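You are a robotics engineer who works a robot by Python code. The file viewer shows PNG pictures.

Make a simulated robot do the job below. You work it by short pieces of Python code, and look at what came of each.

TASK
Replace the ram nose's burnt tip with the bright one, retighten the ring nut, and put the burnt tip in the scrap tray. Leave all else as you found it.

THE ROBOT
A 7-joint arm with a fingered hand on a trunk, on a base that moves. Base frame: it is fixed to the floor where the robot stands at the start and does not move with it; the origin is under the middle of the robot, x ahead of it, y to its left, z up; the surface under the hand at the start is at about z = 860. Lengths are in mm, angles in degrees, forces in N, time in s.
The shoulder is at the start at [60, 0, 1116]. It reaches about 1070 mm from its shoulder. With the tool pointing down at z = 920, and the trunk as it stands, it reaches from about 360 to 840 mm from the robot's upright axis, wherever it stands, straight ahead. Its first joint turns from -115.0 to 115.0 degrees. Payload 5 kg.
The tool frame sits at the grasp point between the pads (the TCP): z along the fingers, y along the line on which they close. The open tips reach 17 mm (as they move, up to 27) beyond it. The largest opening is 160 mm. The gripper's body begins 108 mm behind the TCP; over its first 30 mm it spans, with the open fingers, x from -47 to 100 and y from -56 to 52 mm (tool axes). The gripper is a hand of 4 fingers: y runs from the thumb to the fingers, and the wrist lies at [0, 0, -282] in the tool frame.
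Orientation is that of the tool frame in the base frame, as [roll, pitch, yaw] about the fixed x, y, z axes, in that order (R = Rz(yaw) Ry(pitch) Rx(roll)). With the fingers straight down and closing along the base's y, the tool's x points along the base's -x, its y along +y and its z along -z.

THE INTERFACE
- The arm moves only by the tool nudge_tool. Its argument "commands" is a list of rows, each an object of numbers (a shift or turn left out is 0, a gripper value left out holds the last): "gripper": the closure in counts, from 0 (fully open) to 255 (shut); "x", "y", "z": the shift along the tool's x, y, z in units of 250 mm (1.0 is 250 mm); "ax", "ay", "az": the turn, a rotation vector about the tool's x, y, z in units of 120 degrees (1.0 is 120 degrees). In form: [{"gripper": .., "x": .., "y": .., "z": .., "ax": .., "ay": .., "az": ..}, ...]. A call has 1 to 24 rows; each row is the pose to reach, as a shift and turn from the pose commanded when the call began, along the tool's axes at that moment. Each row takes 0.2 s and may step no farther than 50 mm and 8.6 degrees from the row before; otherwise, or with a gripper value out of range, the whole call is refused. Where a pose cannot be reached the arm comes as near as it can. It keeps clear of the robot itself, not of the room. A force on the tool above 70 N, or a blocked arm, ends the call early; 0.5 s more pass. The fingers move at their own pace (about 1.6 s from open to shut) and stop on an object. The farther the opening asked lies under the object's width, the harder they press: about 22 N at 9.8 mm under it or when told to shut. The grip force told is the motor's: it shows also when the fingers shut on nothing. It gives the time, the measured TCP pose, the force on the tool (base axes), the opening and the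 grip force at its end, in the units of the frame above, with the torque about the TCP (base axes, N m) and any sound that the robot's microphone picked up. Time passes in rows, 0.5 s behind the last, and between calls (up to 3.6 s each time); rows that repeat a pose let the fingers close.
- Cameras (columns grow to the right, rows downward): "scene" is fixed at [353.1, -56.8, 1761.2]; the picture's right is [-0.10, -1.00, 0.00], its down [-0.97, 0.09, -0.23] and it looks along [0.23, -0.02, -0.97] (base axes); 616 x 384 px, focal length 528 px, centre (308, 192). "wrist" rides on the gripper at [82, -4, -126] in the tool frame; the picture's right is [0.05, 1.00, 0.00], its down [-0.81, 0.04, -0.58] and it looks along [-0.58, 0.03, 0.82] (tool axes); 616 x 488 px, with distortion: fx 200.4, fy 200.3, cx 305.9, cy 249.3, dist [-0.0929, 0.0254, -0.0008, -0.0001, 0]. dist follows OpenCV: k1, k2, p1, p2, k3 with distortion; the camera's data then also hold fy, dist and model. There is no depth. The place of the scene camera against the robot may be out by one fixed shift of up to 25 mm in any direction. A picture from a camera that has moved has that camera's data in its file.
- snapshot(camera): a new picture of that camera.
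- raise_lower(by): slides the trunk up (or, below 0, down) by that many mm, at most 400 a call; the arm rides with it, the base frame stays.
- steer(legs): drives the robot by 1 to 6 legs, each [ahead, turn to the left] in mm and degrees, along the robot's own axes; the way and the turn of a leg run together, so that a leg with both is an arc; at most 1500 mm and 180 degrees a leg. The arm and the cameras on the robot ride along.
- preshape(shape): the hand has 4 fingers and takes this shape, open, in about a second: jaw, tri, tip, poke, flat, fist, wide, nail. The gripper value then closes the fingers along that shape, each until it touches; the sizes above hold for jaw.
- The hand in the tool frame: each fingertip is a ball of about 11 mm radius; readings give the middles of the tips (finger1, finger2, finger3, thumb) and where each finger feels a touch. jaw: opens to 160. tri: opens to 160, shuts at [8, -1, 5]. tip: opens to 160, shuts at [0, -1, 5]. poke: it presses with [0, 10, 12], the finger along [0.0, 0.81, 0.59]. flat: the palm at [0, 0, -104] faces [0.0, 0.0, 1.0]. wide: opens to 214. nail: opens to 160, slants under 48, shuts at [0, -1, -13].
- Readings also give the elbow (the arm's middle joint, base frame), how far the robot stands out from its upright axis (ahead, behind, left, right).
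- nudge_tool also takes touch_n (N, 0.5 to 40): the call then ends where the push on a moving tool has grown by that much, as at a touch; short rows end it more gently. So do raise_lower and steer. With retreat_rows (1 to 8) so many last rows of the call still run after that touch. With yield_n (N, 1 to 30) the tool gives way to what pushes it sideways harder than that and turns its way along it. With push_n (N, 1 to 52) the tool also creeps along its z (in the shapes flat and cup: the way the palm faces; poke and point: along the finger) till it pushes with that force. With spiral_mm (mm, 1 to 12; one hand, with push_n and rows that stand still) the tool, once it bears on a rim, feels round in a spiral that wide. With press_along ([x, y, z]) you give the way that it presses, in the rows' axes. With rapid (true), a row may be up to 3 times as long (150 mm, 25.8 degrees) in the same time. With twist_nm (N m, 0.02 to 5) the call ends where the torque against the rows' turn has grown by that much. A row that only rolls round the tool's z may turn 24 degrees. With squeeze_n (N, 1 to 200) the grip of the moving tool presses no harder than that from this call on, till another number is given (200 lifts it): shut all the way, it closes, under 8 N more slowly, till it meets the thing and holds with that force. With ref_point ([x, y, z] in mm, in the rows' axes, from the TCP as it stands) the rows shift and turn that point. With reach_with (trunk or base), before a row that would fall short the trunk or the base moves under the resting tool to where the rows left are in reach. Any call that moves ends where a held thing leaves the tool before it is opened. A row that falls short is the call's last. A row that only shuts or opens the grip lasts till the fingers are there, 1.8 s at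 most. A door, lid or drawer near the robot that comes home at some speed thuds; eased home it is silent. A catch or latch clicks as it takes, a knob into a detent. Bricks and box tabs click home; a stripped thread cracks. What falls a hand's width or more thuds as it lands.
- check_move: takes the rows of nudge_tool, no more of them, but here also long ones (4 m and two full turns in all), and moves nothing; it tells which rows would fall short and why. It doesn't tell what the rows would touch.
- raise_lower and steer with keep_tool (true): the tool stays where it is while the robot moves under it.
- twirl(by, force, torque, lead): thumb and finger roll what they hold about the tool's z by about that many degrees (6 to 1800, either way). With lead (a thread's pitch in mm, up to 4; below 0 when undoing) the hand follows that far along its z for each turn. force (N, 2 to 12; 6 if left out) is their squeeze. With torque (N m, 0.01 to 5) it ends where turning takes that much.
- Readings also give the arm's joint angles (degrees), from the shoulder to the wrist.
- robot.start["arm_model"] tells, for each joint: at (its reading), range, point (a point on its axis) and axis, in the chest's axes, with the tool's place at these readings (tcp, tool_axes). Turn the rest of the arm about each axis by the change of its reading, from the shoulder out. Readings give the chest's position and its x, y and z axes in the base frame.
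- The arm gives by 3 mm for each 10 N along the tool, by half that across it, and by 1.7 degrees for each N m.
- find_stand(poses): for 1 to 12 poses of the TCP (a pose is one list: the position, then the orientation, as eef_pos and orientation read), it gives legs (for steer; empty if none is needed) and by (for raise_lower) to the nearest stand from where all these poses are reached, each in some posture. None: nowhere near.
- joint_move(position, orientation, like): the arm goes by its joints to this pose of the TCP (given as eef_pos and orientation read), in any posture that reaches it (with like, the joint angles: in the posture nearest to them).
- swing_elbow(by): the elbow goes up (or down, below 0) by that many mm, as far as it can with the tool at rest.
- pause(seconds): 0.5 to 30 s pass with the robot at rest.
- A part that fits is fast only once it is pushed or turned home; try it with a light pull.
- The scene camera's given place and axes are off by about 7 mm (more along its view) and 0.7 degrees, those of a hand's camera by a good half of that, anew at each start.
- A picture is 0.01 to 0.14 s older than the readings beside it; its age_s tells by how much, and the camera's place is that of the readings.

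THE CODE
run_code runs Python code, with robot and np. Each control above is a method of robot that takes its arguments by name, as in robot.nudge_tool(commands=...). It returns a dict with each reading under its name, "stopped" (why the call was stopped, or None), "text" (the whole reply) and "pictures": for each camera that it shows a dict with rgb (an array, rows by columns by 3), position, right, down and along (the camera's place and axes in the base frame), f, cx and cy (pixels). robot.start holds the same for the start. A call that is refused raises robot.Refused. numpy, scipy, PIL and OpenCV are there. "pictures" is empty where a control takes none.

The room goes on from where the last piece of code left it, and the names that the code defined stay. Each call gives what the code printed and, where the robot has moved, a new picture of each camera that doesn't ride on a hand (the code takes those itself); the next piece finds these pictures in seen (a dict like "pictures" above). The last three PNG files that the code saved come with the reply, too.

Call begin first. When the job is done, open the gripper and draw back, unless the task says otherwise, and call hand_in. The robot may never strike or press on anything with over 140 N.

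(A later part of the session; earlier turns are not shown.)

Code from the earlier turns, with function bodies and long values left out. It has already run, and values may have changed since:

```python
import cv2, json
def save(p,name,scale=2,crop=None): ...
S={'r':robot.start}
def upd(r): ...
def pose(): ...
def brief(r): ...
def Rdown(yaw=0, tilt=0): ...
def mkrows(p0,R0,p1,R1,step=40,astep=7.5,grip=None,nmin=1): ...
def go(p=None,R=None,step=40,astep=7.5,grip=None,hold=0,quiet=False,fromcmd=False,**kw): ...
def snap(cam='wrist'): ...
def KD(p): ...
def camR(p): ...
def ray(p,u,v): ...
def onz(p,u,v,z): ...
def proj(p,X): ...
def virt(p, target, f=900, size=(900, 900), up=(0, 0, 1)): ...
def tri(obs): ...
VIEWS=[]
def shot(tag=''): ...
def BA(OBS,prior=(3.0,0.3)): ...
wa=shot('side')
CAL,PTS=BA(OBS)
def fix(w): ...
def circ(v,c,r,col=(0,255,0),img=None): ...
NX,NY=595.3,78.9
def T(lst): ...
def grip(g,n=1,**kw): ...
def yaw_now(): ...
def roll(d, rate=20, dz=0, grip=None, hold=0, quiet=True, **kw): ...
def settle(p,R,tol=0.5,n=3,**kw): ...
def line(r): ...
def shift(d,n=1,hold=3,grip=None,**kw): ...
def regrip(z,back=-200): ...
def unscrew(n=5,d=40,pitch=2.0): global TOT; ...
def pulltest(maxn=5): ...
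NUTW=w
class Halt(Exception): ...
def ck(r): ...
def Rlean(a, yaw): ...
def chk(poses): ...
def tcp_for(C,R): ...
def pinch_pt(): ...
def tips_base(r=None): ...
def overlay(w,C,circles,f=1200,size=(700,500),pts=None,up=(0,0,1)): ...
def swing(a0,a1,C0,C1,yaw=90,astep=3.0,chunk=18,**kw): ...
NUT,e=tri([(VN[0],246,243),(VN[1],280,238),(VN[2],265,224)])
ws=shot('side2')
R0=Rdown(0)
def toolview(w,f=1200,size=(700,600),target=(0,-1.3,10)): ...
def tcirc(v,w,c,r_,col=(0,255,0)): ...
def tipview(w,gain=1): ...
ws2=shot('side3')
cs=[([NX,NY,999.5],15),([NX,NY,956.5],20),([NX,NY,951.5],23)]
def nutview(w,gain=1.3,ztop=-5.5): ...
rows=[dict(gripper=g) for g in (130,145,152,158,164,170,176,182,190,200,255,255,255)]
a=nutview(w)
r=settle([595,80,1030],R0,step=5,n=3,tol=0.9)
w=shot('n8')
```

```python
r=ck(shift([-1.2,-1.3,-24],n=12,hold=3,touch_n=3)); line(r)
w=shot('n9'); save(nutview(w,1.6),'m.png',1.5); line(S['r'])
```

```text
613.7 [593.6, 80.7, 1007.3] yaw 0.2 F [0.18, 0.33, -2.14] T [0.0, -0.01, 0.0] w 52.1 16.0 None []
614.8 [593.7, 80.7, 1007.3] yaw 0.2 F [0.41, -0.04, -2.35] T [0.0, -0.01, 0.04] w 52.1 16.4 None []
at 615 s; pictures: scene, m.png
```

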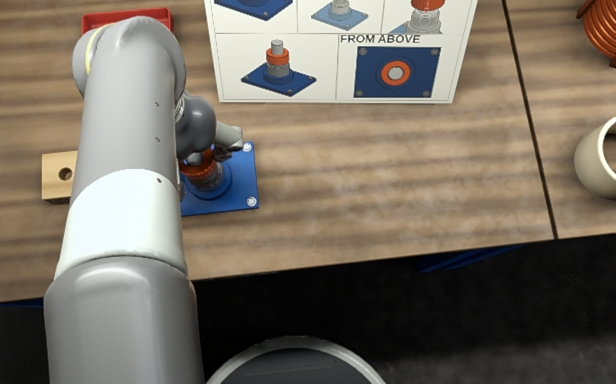

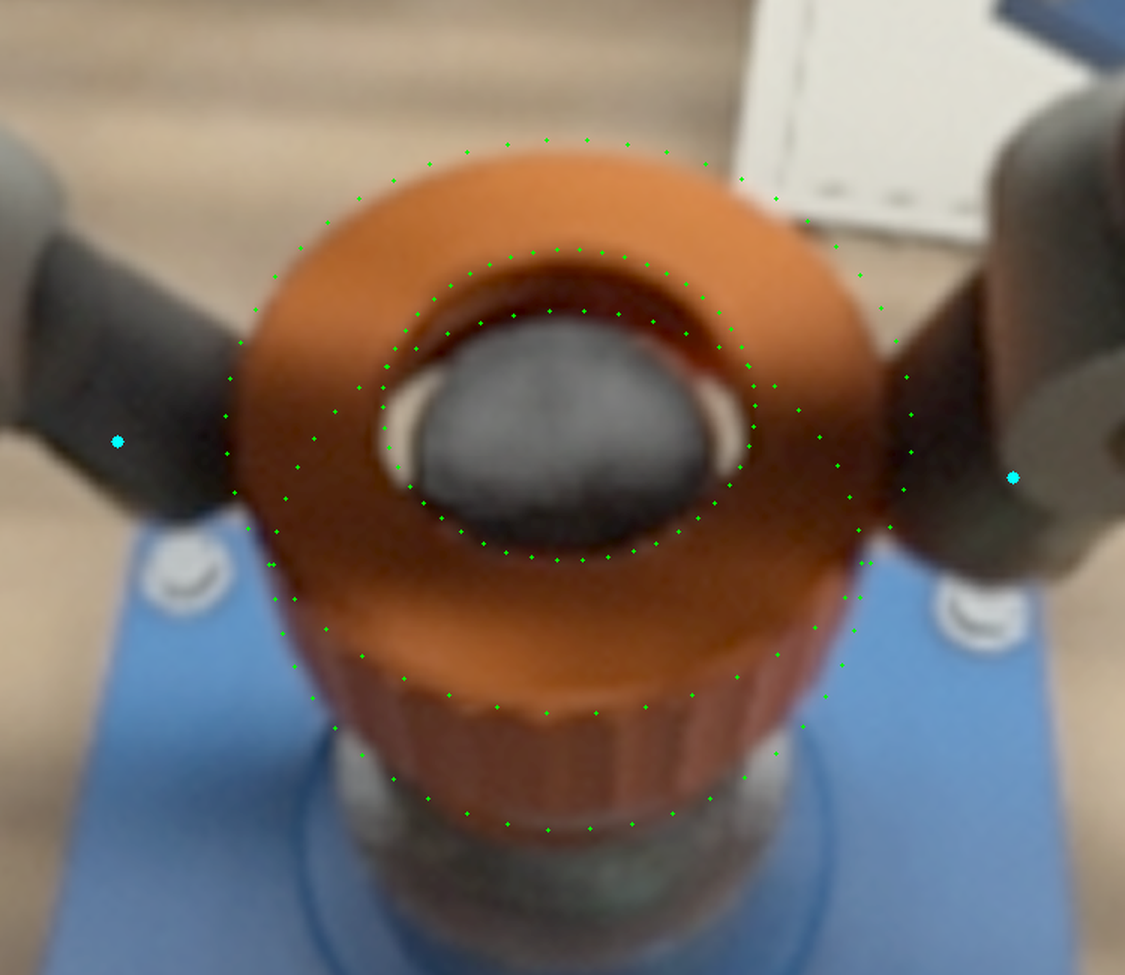

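```python
w=VIEWS[-1]
v=toolview(w,f=1650,size=(1100,950)); v['rgb']=np.clip(255*(v['rgb']/255.)**(1/1.8),0,255).astype(np.uint8)
circ(v,[NX,NY,999.5],15,col=(0,0,255)); circ(v,[NX,NY,926],29,col=(0,0,255))
print(onz(v,550,425,999.5), w['tp'], w['position']-w['tp'])
for k in ('bTL','bTR'):
    u=proj(v,PTS[k])[0]; cv2.circle(v['rgb'],(int(u[0]),int(u[1])),4,(255,0,0),-1)
save(v,'v.png',1)
raw=[x['rgb'][180:300,250:370] for x in VIEWS[-3:]]
save(np.hstack(raw),'m.png',4)
```

```text
[597.85920326  79.71429008 999.5       ] [ 593.7   80.7 1007.3] [-80.8  -5.6 123.6]
at 615 s; pictures: v.png, m.png
```

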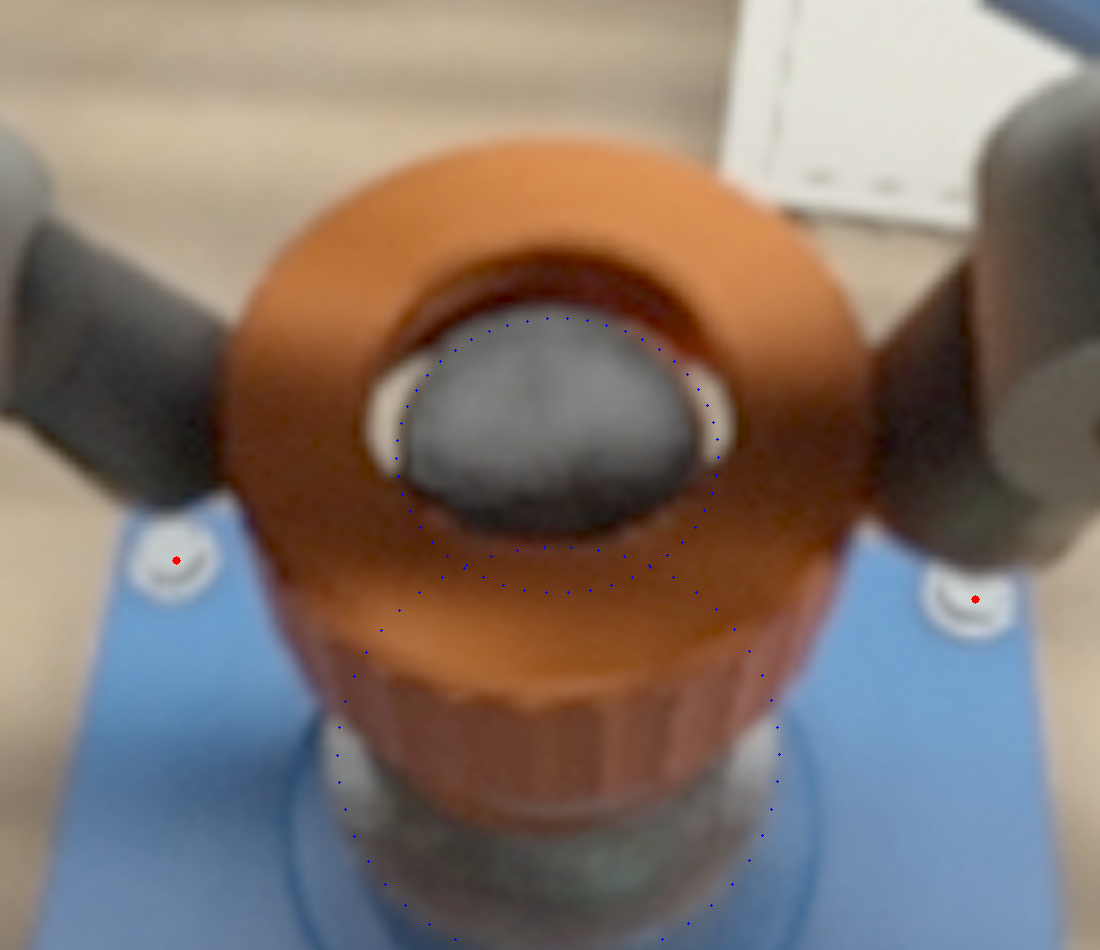

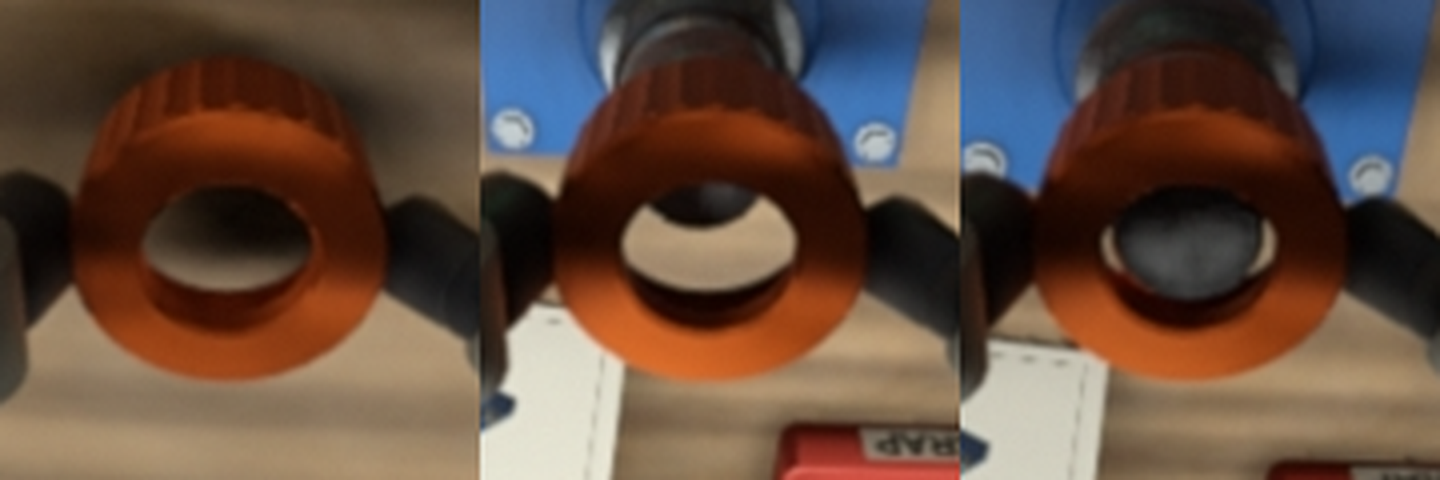

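```python
for d in ([0.8,0,-8],[0,0,-12],[0,0,-12]):
    r=shift(d,n=8,hold=3,touch_n=3); line(r)
    if r['stopped']: break
if not r['stopped']:
    r=shift([0,0,-10],n=14,hold=2,touch_n=3); line(r)
r=upd(robot.pause(seconds=1)); line(r); print(r['orientation'])
w=shot('n10'); save(nutview(w,1.6),'m.png',1.5)
```

```text
617.1 [595.7, 80.0, 998.2] yaw 0.2 F [0.04, -0.04, -2.11] T [0.01, -0.02, -0.02] w 52.0 16.3 None []
619.5 [596.7, 81.1, 984.8] yaw 0.2 F [0.11, 0.09, -1.93] T [0.0, -0.01, -0.01] w 51.9 15.9 None []
622.0 [596.0, 79.9, 974.8] yaw 0.2 F [-0.52, -0.09, -2.47] T [0.01, 0.04, 0.01] w 51.9 15.8 None []
623.5 [595.4, 80.8, 969.8] yaw 0.2 F [1.4, -0.4, -2.3] T [0.02, -0.04, 0.01] w 51.9 16.2 stopped in row 5: the force on the tool changed by as much as was asked; the commanded pose now lies on the row's line, as far along as the tool got []
624.5 [595.4, 80.8, 969.8] yaw 0.2 F [1.97, -0.57, -2.85] T [0.01, -0.03, 0.01] w 51.9 15.2 None []
[179.7, 0.0, -179.8]
at 626 s; pictures: scene, m.png
```

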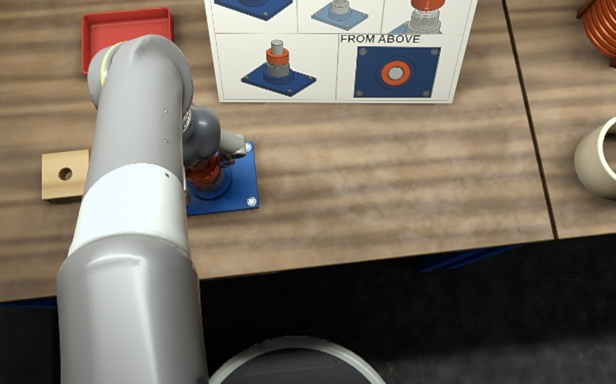

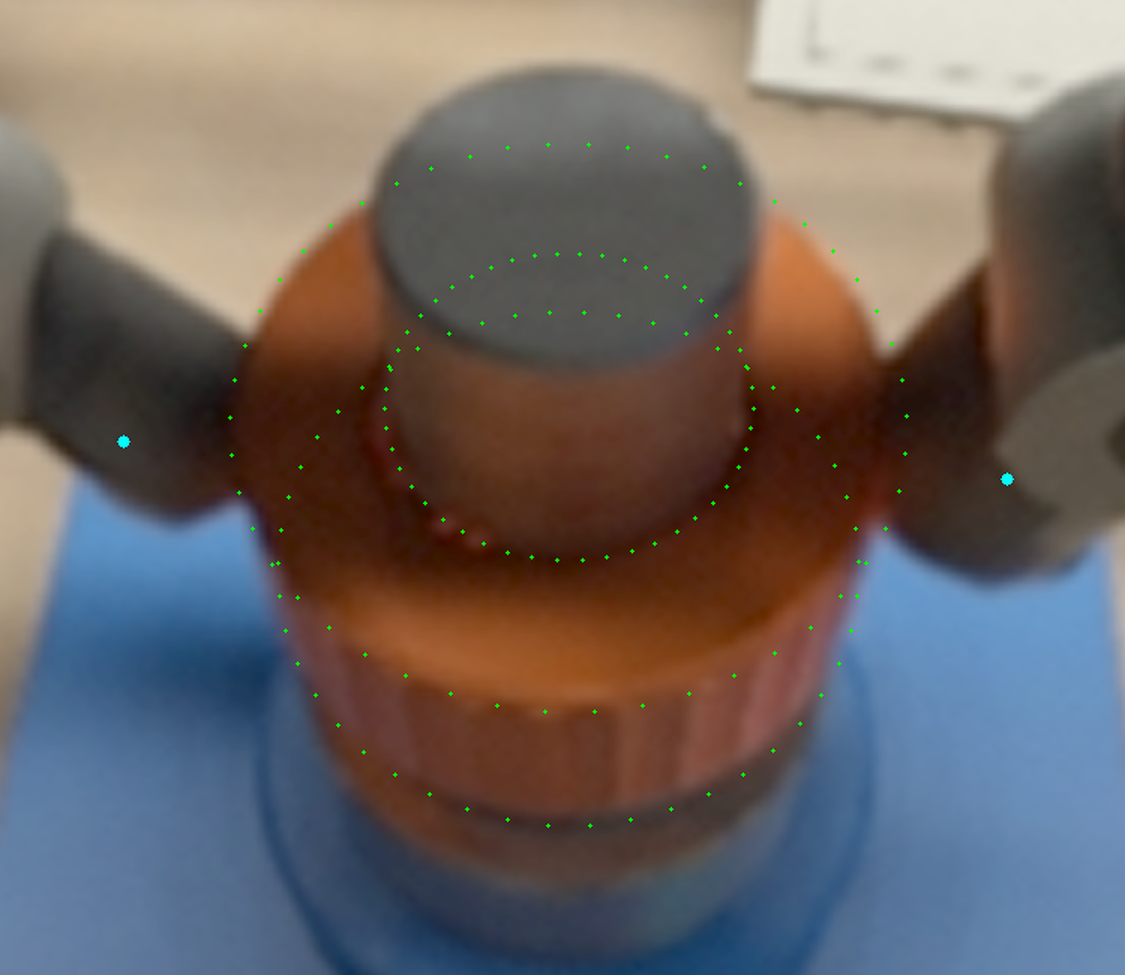

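```python
r=ck(shift([0.7,-0.2,-0.7],hold=3)); line(r)
for i in range(5):
    if r['mean force'][2]>2: break
    r=ck(shift([0,0,-0.8],hold=3)); line(r)
r=ck(roll(35,rate=7,hold=3,twist_nm=0.4)); line(r)
TIN=0
def screw(n=5,d=40,pitch=2.0,lim=0.35,Fz=2.0):
    global TIN
    for i in range(n):
        f=S['r'].get('mean force',S['r']['contact_force'])
        dz=-pitch*d/360+float(np.clip((f[2]-Fz)*0.15,-0.6,0.6))
        y0=yaw_now()
        r=roll(-d,rate=8,dz=dz,hold=3,twist_nm=lim); TIN+=(y0-yaw_now()+180)%360-180; print(round(TIN),end=' '); line(r)
        if r['stopped'] or abs(r['wrist_torque'][2])>lim or np.linalg.norm(r['contact_force'])>14: return False
    return True
ok=screw(6,36); print(ok,S['r']['joint angles'])
w=shot('n11'); save(nutview(w,1.6),'m.png',1.2)
```

```text
626.4 [595.5, 80.8, 969.8] yaw 0.2 F [0.14, -0.55, -2.34] T [-0.01, 0.01, 0.0] w 52.0 16.3 None []
627.3 [595.6, 80.8, 969.5] yaw 0.2 F [-0.41, -0.73, -0.51] T [-0.03, 0.02, -0.02] w 51.9 16.3 None []
628.4 [595.5, 80.5, 969.3] yaw 0.2 F [0.28, 1.2, 1.77] T [-0.01, -0.01, -0.02] w 51.9 16.3 None []
629.3 [595.9, 79.9, 970.0] yaw 0.2 F [0.03, 0.79, 2.72] T [0.0, -0.04, -0.02] w 51.9 16.3 None []
630.6 [596.1, 80.1, 969.7] yaw 18.0 F [3.3, 0.5, 0.6] T [0.01, 0.0, -0.03] w 51.6 15.4 stopped in row 4: the torque grew by the amount asked; the commanded pose is now the measured one []
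Traceback (most recent call last):
  File "code52", line 6, in <module>
    r=ck(roll(35,rate=7,hold=3,twist_nm=0.4)); line(r)
  File "code22", line 4, in ck
    if r['stopped']: line(r); raise Halt(r['stopped'])
                              ^^^^^^^^^^^^^^^^^^^^^^^^
Halt: stopped in row 4: the torque grew by the amount asked; the commanded pose is now the measured one
at 631 s; pictures: scene
```

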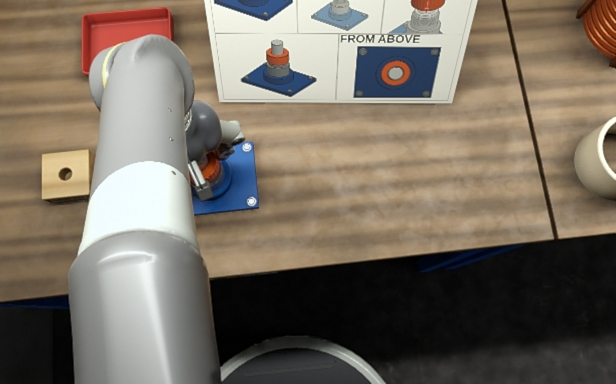

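```python
r=upd(robot.pause(seconds=1)); line(r); print(r['orientation'],r['touch'])
w=shot('n11'); save(np.hstack([x['rgb'][170:320,240:380] for x in VIEWS[-2:]]),'m.png',5)
TIN=0
def screw(n=5,d=40,pitch=2.0,lim=0.35,Fz=2.0,rate=8):
    global TIN
    for i in range(n):
        f=S['r'].get('mean force',S['r']['contact_force'])
        dz=-pitch*d/360+float(np.clip((f[2]-Fz)*0.15,-0.6,0.6))
        y0=yaw_now()
        r=roll(-d,rate=rate,dz=dz,hold=3,twist_nm=lim); TIN+=(y0-yaw_now()+180)%360-180; print(round(TIN),end=' '); line(r)
        if r['stopped'] or abs(r['wrist_torque'][2])>lim or np.linalg.norm(r['contact_force'])>14: return False
    return True
ok=screw(5,10,rate=3.4); print(ok,S['r']['joint angles'])
```

```text
631.6 [596.1, 80.1, 969.7] yaw 18.1 F [2.65, 0.24, 0.42] T [0.04, 0.01, -0.03] w 51.6 16.1 None []
[179.6, 0.2, -161.9] [None, [0.3, 28.9, 6.0], None, [0.4, -28.2, 4.4]]
10 633.8 [596.1, 79.8, 969.6] yaw 8.0 F [2.81, 0.3, 0.43] T [0.01, -0.01, 0.05] w 51.6 15.9 None []
20 635.1 [596.3, 79.6, 969.5] yaw -2.0 F [1.39, -0.48, 0.66] T [-0.04, 0.0, 0.03] w 51.6 16.0 None []
30 636.4 [596.6, 78.9, 967.7] yaw -11.6 F [2.16, -1.16, -0.13] T [0.0, 0.01, 0.03] w 51.6 15.3 None []
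40 637.7 [596.5, 78.8, 967.5] yaw -21.7 F [2.37, -2.78, 2.57] T [0.01, -0.01, 0.03] w 51.6 15.4 None []
50 639.0 [596.6, 78.6, 967.6] yaw -31.6 F [0.86, -2.44, 1.07] T [0.03, -0.05, 0.04] w 51.6 16.4 None []
True [-11.2, 25.1, -3.8, 100.5, -14.8, 63.9, -69.5]
at 639 s; pictures: scene, m.png
```

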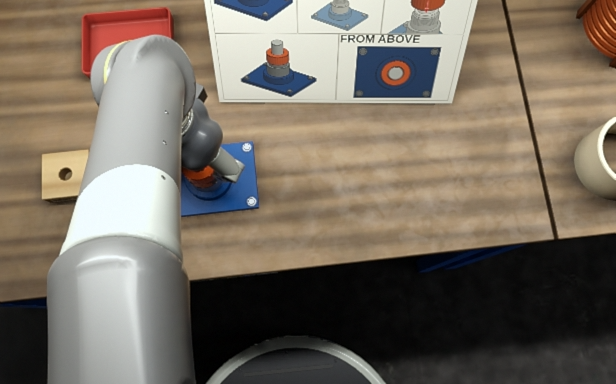

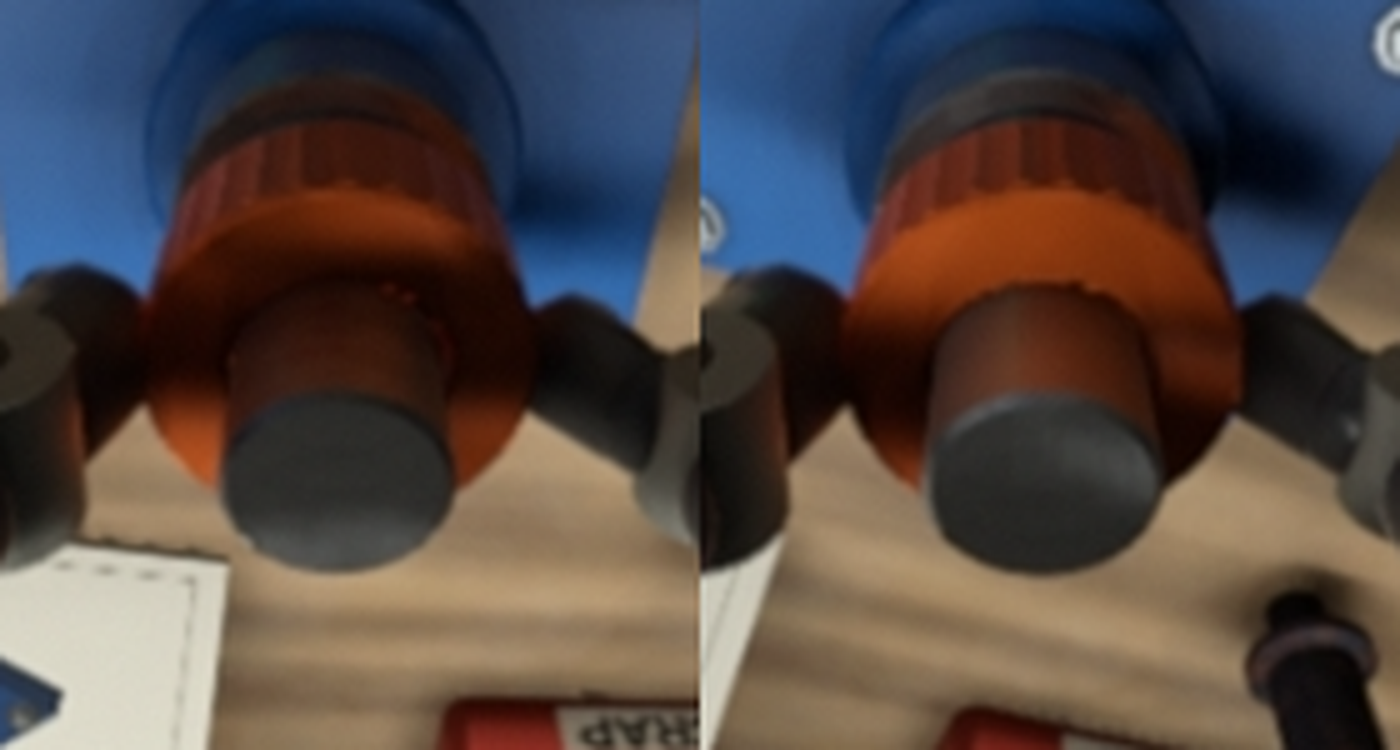

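```python
ok=screw(5,34,rate=8); print(ok,S['r']['joint angles'])
if ok:
    up=0
    for i in range(6):
        r=ck(shift([0,0,1.0])); up+=1; line(r)
        if r['mean force'][2]<-5: break
    r=ck(shift([0,0,-up+0.5])); line(r)
```

```text
84 640.7 [595.3, 77.5, 969.1] yaw -66.2 F [-0.93, -2.73, 2.89] T [0.0, -0.04, 0.03] w 51.6 15.7 None []
118 642.4 [594.9, 78.5, 968.1] yaw -100.0 F [-2.81, -2.84, 1.93] T [0.01, -0.03, 0.06] w 51.6 16.2 None []
152 644.1 [594.4, 78.3, 968.5] yaw -133.9 F [-3.23, -1.93, 1.3] T [-0.03, 0.02, 0.0] w 51.6 16.1 None []
186 645.8 [594.9, 78.1, 966.6] yaw -168.2 F [-3.45, -2.62, 2.99] T [-0.08, -0.01, 0.07] w 51.6 16.1 None []
220 647.5 [593.6, 79.5, 966.7] yaw 158.3 F [-2.8, -0.77, 0.74] T [-0.05, 0.03, 0.02] w 51.7 15.8 None []
True [-40.1, 30.7, -41.2, 100.9, 5.2, 67.7, 83.0]
648.4 [593.6, 79.5, 966.9] yaw 158.3 F [-2.86, -0.47, -0.96] T [-0.07, 0.0, 0.03] w 51.7 15.7 None []
649.3 [593.6, 79.5, 967.2] yaw 158.3 F [-2.62, -1.16, -3.5] T [-0.05, 0.06, 0.02] w 51.7 16.3 None []
650.2 [593.8, 79.5, 967.2] yaw 158.3 F [-4.81, -0.67, -3.49] T [-0.03, 0.06, 0.02] w 51.7 15.5 None []
651.1 [594.8, 78.9, 969.4] yaw 158.3 F [-3.22, -0.8, -5.65] T [-0.06, 0.01, 0.01] w 51.7 15.7 None []
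652.0 [593.7, 79.9, 968.1] yaw 158.2 F [-3.98, -1.06, 0.58] T [-0.07, 0.02, 0.04] w 51.7 16.0 None []
at 652 s; pictures: scene
```

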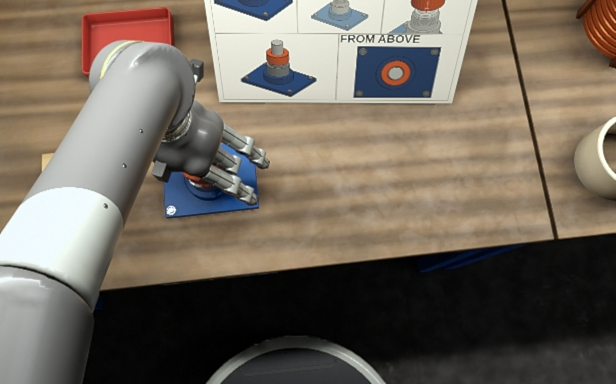

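```python
r=grip(120,4)
r=ck(shift([0,0,75],n=5,hold=0))
r=upd(robot.preshape(shape='jaw')); r=grip(105,2)
ck(roll(225)); print(yaw_now(),S['r']['joint angles'])
Rs=Rdown(24)
settle([NX,NY,1020],Rs,tol=1.0,n=2)
ck(go([NX,NY,964.5],Rs,step=8,touch_n=5,quiet=True)); settle([NX,NY,964.5],Rs,tol=1.2,n=2)
def closenut():
    r=upd(robot.nudge_tool(commands=[dict(gripper=255)]*3,squeeze_n=200)); r=upd(robot.pause(seconds=1.0)); line(r); return r
closenut(); ok=screw(5,40,rate=10,Fz=1.0); print(ok)
def stroke():
    r=grip(110,4); y=yaw_now(); d=(24-y)%360
    ck(roll(d,rate=20,hold=1))
    z=max(956.5,965.5-2.0*TIN/360)
    settle([NX,NY+0.5,z],Rdown(yaw_now()),n=2,tol=1.2); closenut()
    return screw(5,40,rate=10,Fz=1.0)
if ok: ok=stroke()
if ok: ok=stroke()
w=shot('n12'); save(w,'w.png',2)
```

```text
23.30000000000001 [-8.5, 20.3, -0.3, 96.1, -20.5, 74.9, -126.2]
669.6 [594.7, 78.5, 963.9] yaw 24.2 F [-0.15, -0.5, 0.12] T [0.04, 0.0, 0.05] w 43.4 22.0 None []
260 671.3 [594.3, 78.1, 964.1] yaw -16.1 F [-1.11, -0.56, 0.05] T [-0.03, 0.0, 0.01] w 43.1 21.6 None []
300 672.7 [593.8, 79.9, 963.7] yaw -56.3 F [-2.96, 0.08, -0.19] T [0.01, 0.01, 0.08] w 42.9 21.7 None []
340 674.2 [595.5, 79.6, 963.2] yaw -96.2 F [-3.23, 1.95, 0.28] T [0.05, 0.02, 0.04] w 43.0 21.7 None []
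380 675.7 [595.9, 80.1, 963.0] yaw -136.2 F [-1.05, 2.49, 0.14] T [-0.02, -0.03, 0.04] w 42.9 22.5 None []
420 677.2 [594.6, 80.3, 963.5] yaw -176.3 F [-0.85, 3.08, 0.26] T [-0.05, -0.04, 0.01] w 42.9 22.3 None []
True
686.6 [595.8, 78.8, 963.4] yaw 24.2 F [0.53, -0.83, 0.03] T [0.11, 0.06, -0.06] w 41.7 21.8 None []
460 688.1 [595.7, 78.1, 963.4] yaw -16.0 F [-1.58, -2.8, 0.23] T [0.05, -0.03, 0.03] w 41.0 21.9 None []
500 689.6 [595.2, 78.3, 963.2] yaw -56.0 F [-3.41, -2.82, -0.06] T [0.01, -0.02, 0.05] w 41.5 21.6 None []
541 691.1 [593.1, 79.6, 962.8] yaw -96.1 F [-3.18, -0.82, -0.09] T [-0.06, -0.08, 0.04] w 41.5 22.0 None []
580 692.6 [593.3, 80.1, 962.6] yaw -136.0 F [-5.96, 1.16, -0.19] T [-0.09, -0.05, 0.04] w 41.1 22.6 None []
620 694.1 [594.9, 80.0, 962.2] yaw -175.8 F [-5.48, 1.28, -0.35] T [-0.13, 0.04, 0.04] w 40.8 21.6 None []
703.6 [594.0, 78.8, 961.7] yaw 24.6 F [0.03, 0.32, 0.0] T [0.04, 0.02, -0.02] w 41.9 21.8 None []
661 705.7 [593.7, 78.9, 961.7] yaw -15.8 F [-0.42, -0.55, -0.01] T [0.0, -0.02, -0.03] w 41.8 22.4 None []
700 707.2 [593.6, 79.2, 961.6] yaw -55.6 F [-1.33, -0.07, -0.04] T [0.01, -0.01, -0.02] w 41.5 21.6 None []
740 708.7 [594.5, 78.9, 961.8] yaw -95.3 F [-0.28, 2.01, 0.02] T [0.02, 0.02, -0.01] w 41.5 22.4 None []
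780 710.2 [594.8, 79.1, 961.4] yaw -135.6 F [-0.46, 2.39, 0.09] T [0.05, 0.05, 0.01] w 41.1 22.1 None []
820 711.7 [595.8, 79.5, 960.4] yaw -175.5 F [-0.85, 0.63, 0.0] T [-0.04, 0.05, 0.0] w 41.1 21.4 None []
at 713 s; pictures: scene, w.png
```

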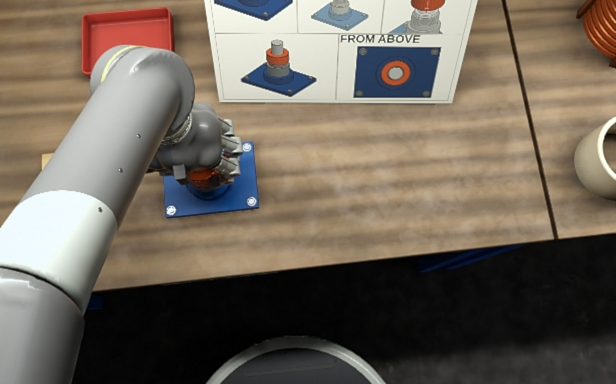

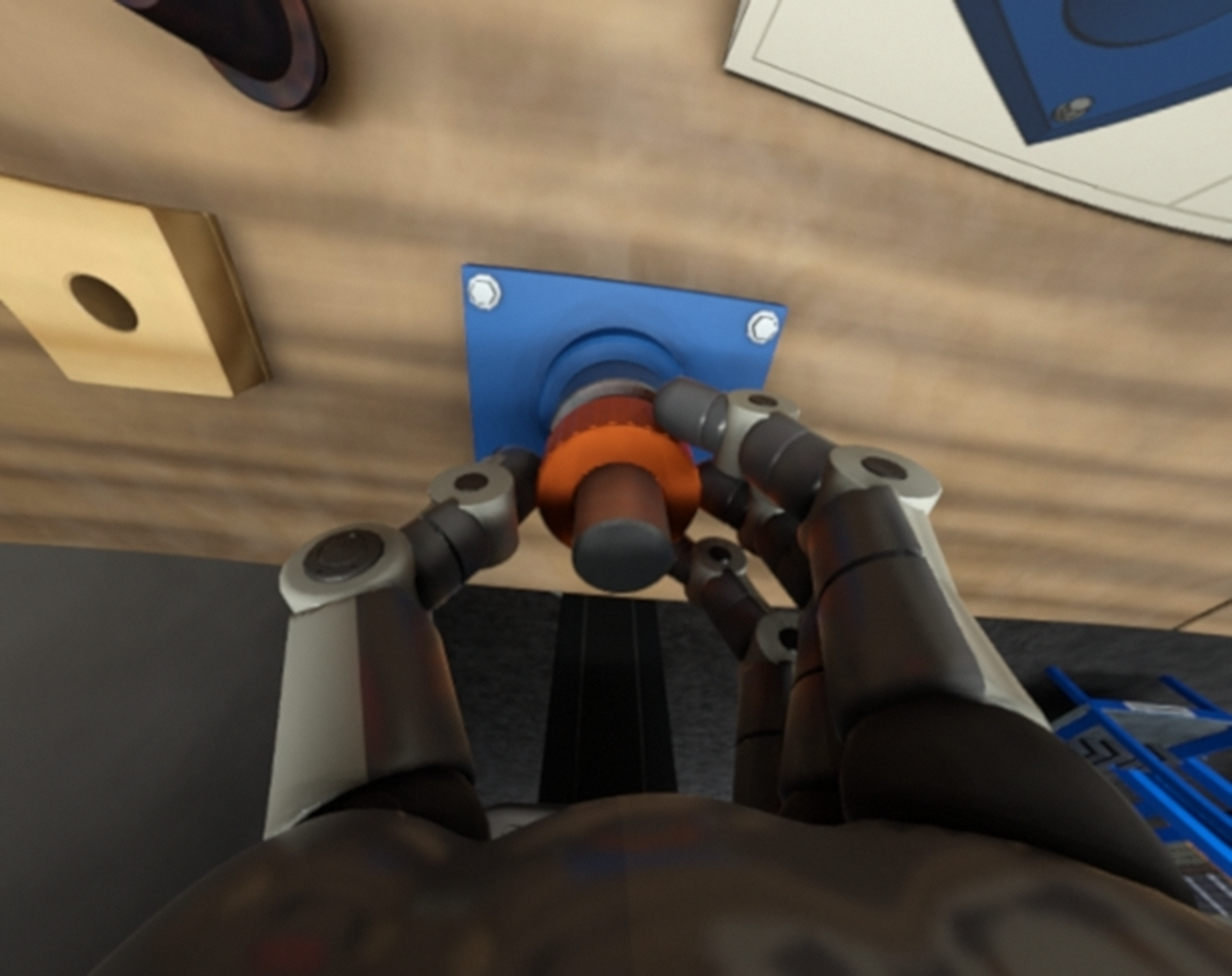

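```python
for k in range(5):
    ok=stroke()
    if not ok: break
w=shot('n13'); save(w,'w.png',2); line(S['r'])
```

```text
723.0 [594.9, 79.5, 960.9] yaw 23.7 F [-0.06, 0.34, -0.18] T [0.11, 0.08, -0.02] w 42.1 21.5 None []
860 724.4 [594.8, 79.1, 960.1] yaw -16.2 F [0.0, -0.44, -0.11] T [0.09, -0.03, -0.03] w 41.9 22.2 None []
900 725.9 [594.8, 79.2, 959.9] yaw -56.1 F [1.75, -1.19, 0.12] T [0.04, -0.14, 0.01] w 41.6 22.3 None []
940 727.4 [595.2, 79.1, 959.7] yaw -96.1 F [0.11, 0.16, -0.1] T [0.01, -0.18, 0.0] w 41.6 22.4 None []
980 728.9 [595.3, 78.3, 958.9] yaw -136.3 F [0.76, -0.47, 0.01] T [-0.09, -0.15, 0.0] w 41.5 22.3 None []
1020 730.4 [595.2, 78.1, 958.7] yaw -176.0 F [0.43, -1.09, 0.62] T [-0.17, 0.05, 0.0] w 41.5 22.2 None []
738.8 [595.5, 79.8, 958.3] yaw 23.8 F [0.83, -0.05, -0.12] T [0.08, 0.04, -0.04] w 42.1 22.5 None []
1060 740.2 [595.3, 79.4, 958.0] yaw -16.2 F [2.57, -0.86, 0.2] T [0.05, -0.06, 0.0] w 42.0 21.9 None []
1100 741.7 [593.9, 78.5, 959.1] yaw -56.4 F [-0.62, -3.18, 0.49] T [0.01, -0.06, 0.04] w 42.0 22.3 None []
1140 743.2 [593.5, 78.5, 958.9] yaw -96.3 F [-0.25, -3.3, -0.1] T [-0.03, -0.15, 0.03] w 42.0 21.8 None []
1180 744.7 [593.6, 79.0, 957.9] yaw -136.3 F [-0.64, -2.61, -0.03] T [-0.07, -0.08, 0.05] w 42.0 21.6 None []
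1220 746.2 [593.7, 79.3, 957.6] yaw -176.4 F [-3.05, -0.44, 0.51] T [-0.08, -0.02, 0.04] w 42.0 22.1 None []
755.6 [596.7, 79.9, 959.3] yaw 24.0 F [-0.05, 1.05, -0.01] T [0.07, 0.0, -0.06] w 43.2 21.6 None []
1260 757.1 [595.4, 78.9, 958.2] yaw -15.9 F [-1.06, -0.88, -0.04] T [-0.02, 0.0, 0.06] w 43.0 22.2 None []
1300 758.8 [594.9, 78.7, 958.4] yaw -56.1 F [-3.25, -1.29, -0.1] T [-0.08, -0.03, 0.07] w 42.2 22.1 None []
1340 760.3 [595.2, 79.0, 958.7] yaw -95.7 F [-3.85, -1.32, 0.57] T [0.02, 0.02, 0.03] w 42.1 22.0 None []
1380 761.8 [594.8, 79.4, 958.5] yaw -135.9 F [-6.25, -0.12, 2.74] T [-0.06, 0.05, 0.05] w 41.8 21.7 None []
1420 763.3 [594.5, 79.6, 958.5] yaw -176.0 F [-6.07, 0.45, 0.76] T [-0.08, 0.06, 0.05] w 41.6 21.9 None []
772.7 [596.2, 81.2, 957.6] yaw 24.5 F [0.18, 0.3, 0.21] T [0.08, -0.02, -0.05] w 42.9 21.9 None []
1460 774.3 [596.4, 80.9, 957.4] yaw -15.6 F [2.41, -0.92, 0.13] T [0.09, -0.08, 0.07] w 42.4 21.6 None []
1499 776.0 [596.3, 80.8, 957.0] yaw -54.2 F [2.09, -1.86, 0.68] T [0.03, -0.06, 0.29] w 41.8 22.5 stopped in row 6: the torque grew by the amount asked; the commanded pose is now the measured one []
777.0 [596.3, 80.8, 957.0] yaw -54.2 F [-0.18, -1.26, 0.02] T [0.04, -0.07, 0.24] w 41.8 21.9 None []
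at 777 s; pictures: scene, w.png
```

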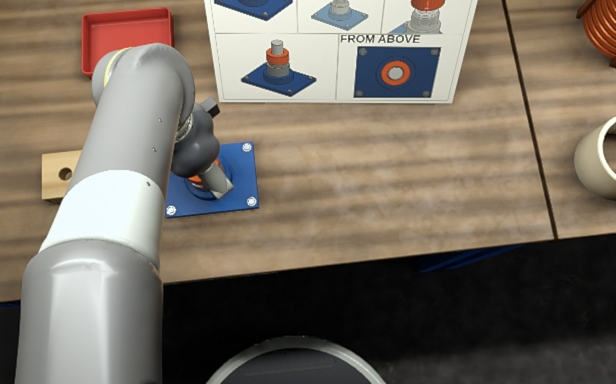

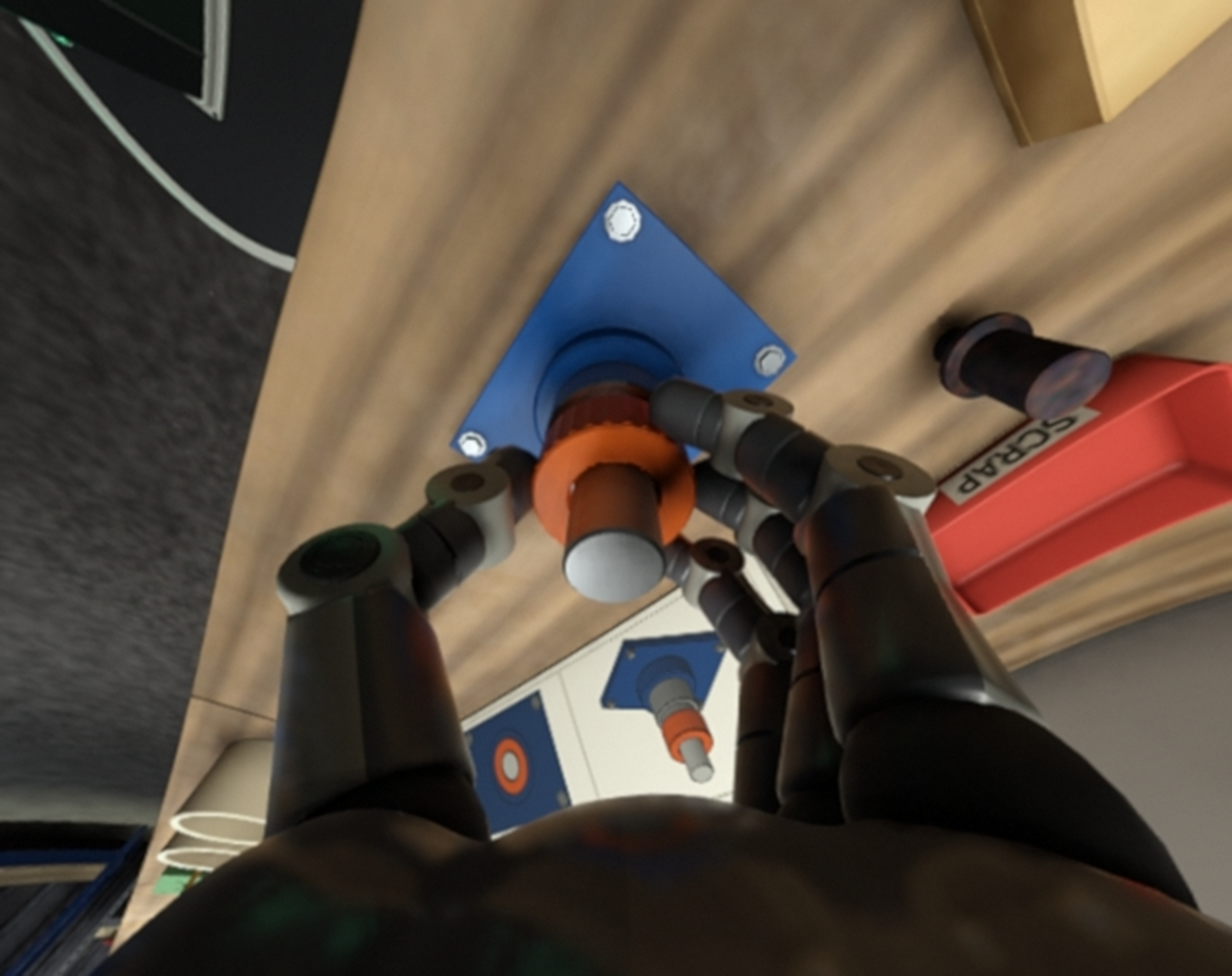

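```python
for i in range(8):
    y0=yaw_now(); r=roll(-2,rate=1,hold=3,twist_nm=0.6); TIN+=(y0-yaw_now()+180)%360-180; print(round(TIN,1),end=' '); line(r)
    if r['stopped'] or abs(r['wrist_torque'][2])>0.65: break
print(r['fingertips'],r['touch'])
```

```text
1500.5 778.0 [596.2, 80.9, 957.0] yaw -55.7 F [0.13, -0.44, -0.12] T [0.0, -0.01, 0.46] w 41.9 22.0 None []
1502.7 779.1 [596.2, 80.8, 957.0] yaw -57.9 F [-1.18, -0.59, 0.33] T [0.02, -0.08, 0.46] w 41.9 21.9 None []
1504.6 780.2 [596.0, 80.8, 957.0] yaw -59.8 F [0.31, 1.27, 0.51] T [0.01, -0.07, 0.52] w 41.8 21.7 None []
1506.2 781.3 [596.1, 80.9, 957.0] yaw -61.4 F [-0.75, 0.4, 0.48] T [0.0, -0.06, 0.56] w 41.7 22.2 None []
1508.3 782.4 [596.0, 81.0, 957.2] yaw -63.5 F [-0.41, 0.61, -0.02] T [0.04, -0.11, 0.54] w 41.7 22.4 None []
1510.3 783.5 [596.0, 81.1, 957.1] yaw -65.5 F [-0.49, -0.12, 0.4] T [0.01, -0.1, 0.53] w 41.7 21.8 None []
1512.3 784.6 [595.9, 81.1, 957.1] yaw -67.5 F [-0.04, 1.65, 0.34] T [0.01, -0.04, 0.62] w 41.7 21.6 None []
1514.3 785.7 [595.0, 81.0, 957.9] yaw -69.5 F [0.07, 2.4, 0.66] T [0.04, -0.03, 0.65] w 41.7 22.0 None []
[[30.1, 18.0, 5.8], [-0.5, 36.6, 5.8], [-30.3, 21.4, 6.2], [-0.4, -38.9, 3.9]] [[24.3, 14.2, 6.0], [1.0, 28.2, 5.8], [-23.7, 15.8, 5.8], [1.3, -29.4, 4.4]]
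at 786 s; pictures: scene
```

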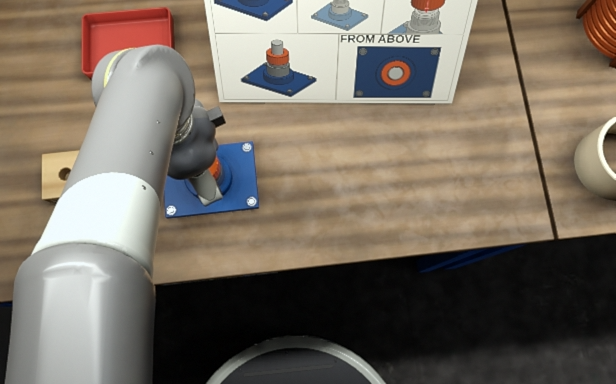

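```python
pics=[VIEWS[-1]['rgb'],snap()['rgb']]
for i in range(8):
    y0=yaw_now(); r=roll(-2,rate=1,hold=3,twist_nm=0.4); TIN+=(y0-yaw_now()+180)%360-180; print(round(TIN,1),end=' '); line(r)
    if i==3: pics.append(snap()['rgb'])
    if r['stopped'] or abs(r['wrist_torque'][2])>0.9: break
pics.append(snap()['rgb'])
def rib(p): 
    a=p[188:232,262:352].astype(float); return np.clip(255*(a/255)**0.6,0,255).astype(np.uint8)
save(np.vstack([rib(p) for p in pics]),'m.png',7)
print(r['fingertips'],r['touch'])
```

```text
1516.6 786.8 [595.1, 81.0, 957.9] yaw -71.8 F [-2.68, 2.44, 1.02] T [0.02, -0.06, 0.7] w 41.2 21.7 None []
1518.2 787.9 [595.1, 81.1, 957.9] yaw -73.4 F [-2.49, 2.23, 0.55] T [0.09, -0.05, 0.62] w 41.2 22.3 None []
1520.3 789.0 [595.1, 81.2, 957.9] yaw -75.5 F [-2.67, 0.72, 0.6] T [0.1, -0.03, 0.73] w 41.2 22.4 None []
1522.3 790.1 [595.2, 81.2, 957.9] yaw -77.5 F [-3.6, 0.32, 1.02] T [-0.01, 0.0, 0.79] w 41.2 21.4 None []
1524.1 791.2 [595.1, 81.3, 958.0] yaw -79.3 F [-0.84, 0.57, 0.7] T [0.04, -0.06, 0.78] w 41.2 21.4 None []
1526.4 792.3 [594.6, 80.9, 957.4] yaw -81.6 F [-0.73, 0.83, 0.3] T [0.0, -0.03, 0.6] w 41.2 22.1 None []
1528.4 793.6 [594.8, 81.4, 957.5] yaw -83.6 F [-2.55, 2.56, 0.3] T [-0.05, -0.08, 0.57] w 41.2 21.6 None []
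1530.0 794.7 [596.5, 80.9, 955.9] yaw -85.2 F [-2.25, 3.89, 0.48] T [0.01, -0.04, 0.6] w 40.9 22.1 None []
[[30.3, 15.4, 6.0], [-0.5, 36.6, 5.8], [-29.8, 23.0, 7.1], [-0.4, -38.9, 3.9]] [[23.1, 11.9, 6.0], [-1.4, 28.3, 6.3], [-25.7, 16.8, 6.5], [-1.3, -29.2, 5.3]]
at 795 s; pictures: scene, m.png
```

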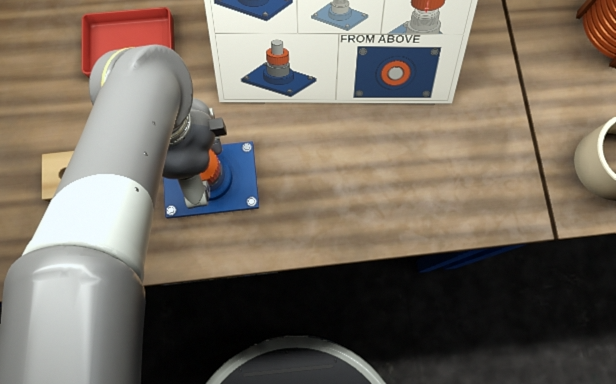

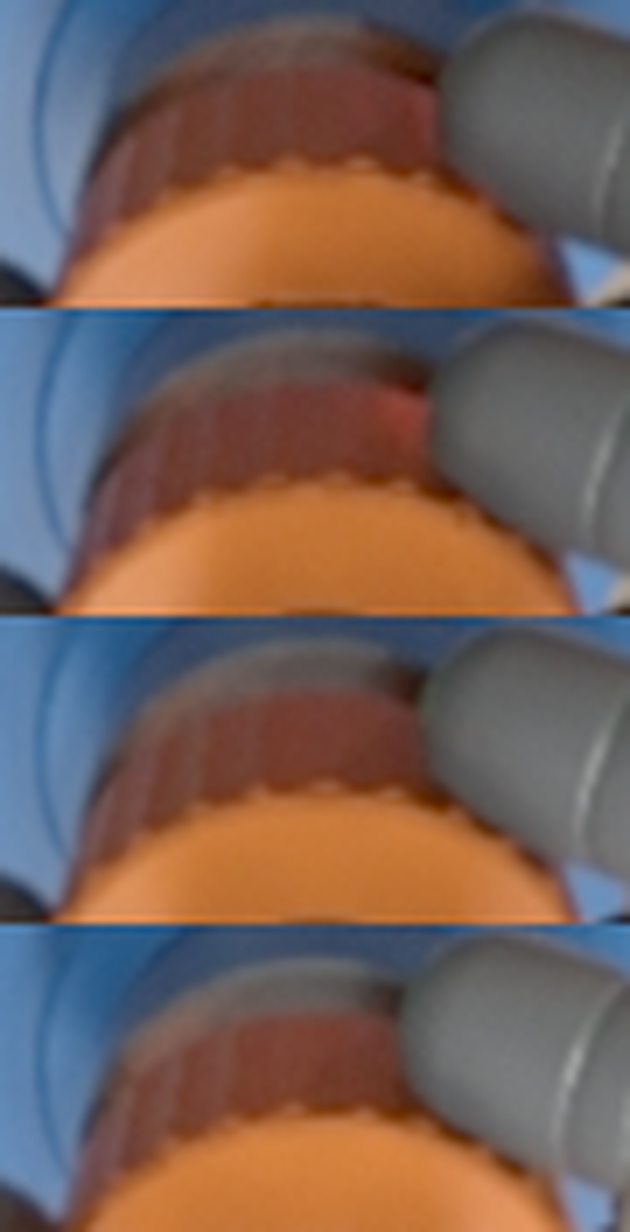

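```python
r=grip(110,5); line(r)
ck(roll(85,rate=20,hold=1)); settle([NX,NY+0.5,956.5],Rdown(yaw_now()),n=2,tol=1.2); closenut()
pics=[snap()['rgb']]
for i in range(7):
    r=roll(-1.5,rate=0.75,hold=3,twist_nm=0.6); line(r)
    if r['stopped'] or abs(r['wrist_torque'][2])>0.66: break
pics.append(snap()['rgb'])
save(np.vstack([rib(p) for p in pics]),'m.png',7)
r=shift([0,0,2.5],n=2); line(r)
r=shift([0,0,-2.5],n=2); line(r)
```

```text
797.3 [596.6, 81.0, 955.8] yaw -85.2 F [-0.1, 0.32, 0.46] T [0.0, 0.0, -0.01] w 91.7 0.1 None []
802.2 [595.1, 80.0, 956.9] yaw -1.9 F [-0.19, 0.27, 0.12] T [0.07, 0.03, 0.0] w 42.4 22.5 None []
803.6 [595.2, 80.0, 957.1] yaw -2.8 F [-0.87, -0.37, -0.23] T [0.05, 0.04, 0.17] w 42.6 21.8 None []
804.7 [595.2, 80.1, 957.3] yaw -3.7 F [-1.04, -2.45, -2.31] T [0.06, 0.04, 0.39] w 42.3 21.9 None []
805.8 [595.2, 80.1, 957.3] yaw -5.2 F [-1.63, -3.33, -0.22] T [0.02, 0.02, 0.57] w 42.3 22.1 None []
806.9 [594.9, 80.2, 957.4] yaw -6.6 F [-1.57, -2.88, -0.43] T [-0.02, 0.01, 0.62] w 42.3 22.6 None []
808.0 [594.6, 80.2, 957.4] yaw -8.0 F [-1.29, -2.33, -0.11] T [0.02, 0.03, 0.66] w 42.3 22.0 None []
809.1 [595.5, 80.1, 957.3] yaw -9.3 F [-3.67, -1.8, 0.38] T [0.01, 0.01, 0.78] w 42.4 22.4 None []
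810.2 [595.5, 80.0, 957.6] yaw -9.3 F [-3.16, -1.24, -4.54] T [0.03, 0.01, 0.77] w 42.3 21.9 None []
811.5 [595.6, 80.1, 957.4] yaw -9.3 F [-3.71, -3.09, 0.21] T [0.01, 0.02, 0.77] w 42.3 22.2 None []
at 812 s; pictures: scene, m.png
```

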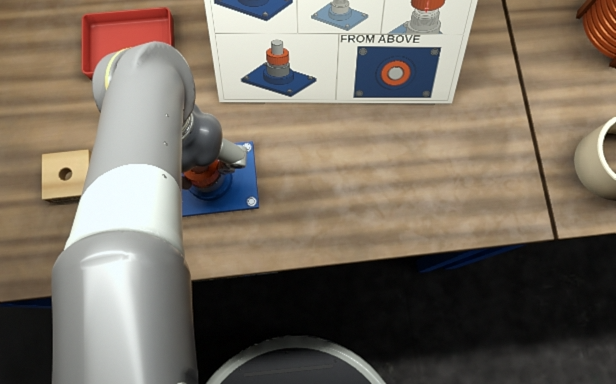

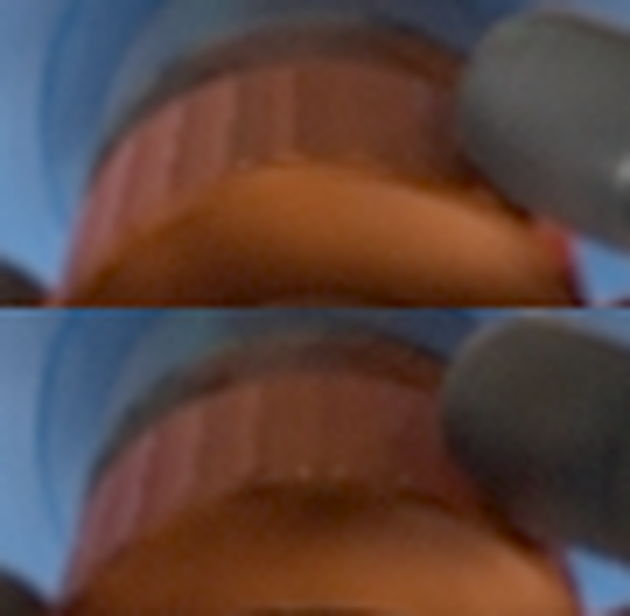

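```python
r=grip(110,5); line(r)
r=ck(shift([0,0,90],n=6,hold=0))
r=upd(robot.preshape(shape='tip')); r=grip(140,2)
ck(go([550,NY,1055],Rdown(0,10),quiet=True))
ck(go([535,NY,1010],Rdown(0,27),quiet=True)); ws3=shot('side4')
cs=[([NX,NY,999.5],15),([NX,NY,966],29),([NX,NY,940],29),([NX,NY,926],29)]
save(np.hstack([overlay(wa,[NX,NY,955],cs,f=1400,size=(600,800))['rgb'],overlay(ws3,[NX,NY,955],cs,f=1300,size=(600,800))['rgb']]),'m.png',1)
ck(go([560,120,1070],Rdown(0,10),quiet=True))
ck(go([720,225,1030],R0,quiet=True)); q0=shot('q0')
ck(go([800,215,1010],Rdown(0,8),quiet=True)); q1=shot('q1'); print(S['r']['joint angles'])
VQ=[virt(fix(w),[830,215,870],f=650,size=(750,750),up=(1,0,0)) for w in (q0,q1)]
save(np.hstack([v['rgb'] for v in VQ]),'q.png',1)
```

```text
815.3 [595.8, 79.6, 956.5] yaw -10.7 F [-0.1, -0.16, 0.06] T [0.01, 0.04, 0.01] w 90.7 0.0 None []
[-16.3, 54.9, 1.9, 42.8, -30.2, 89.0, -98.2]
at 829 s; pictures: scene, m.png, q.png
```

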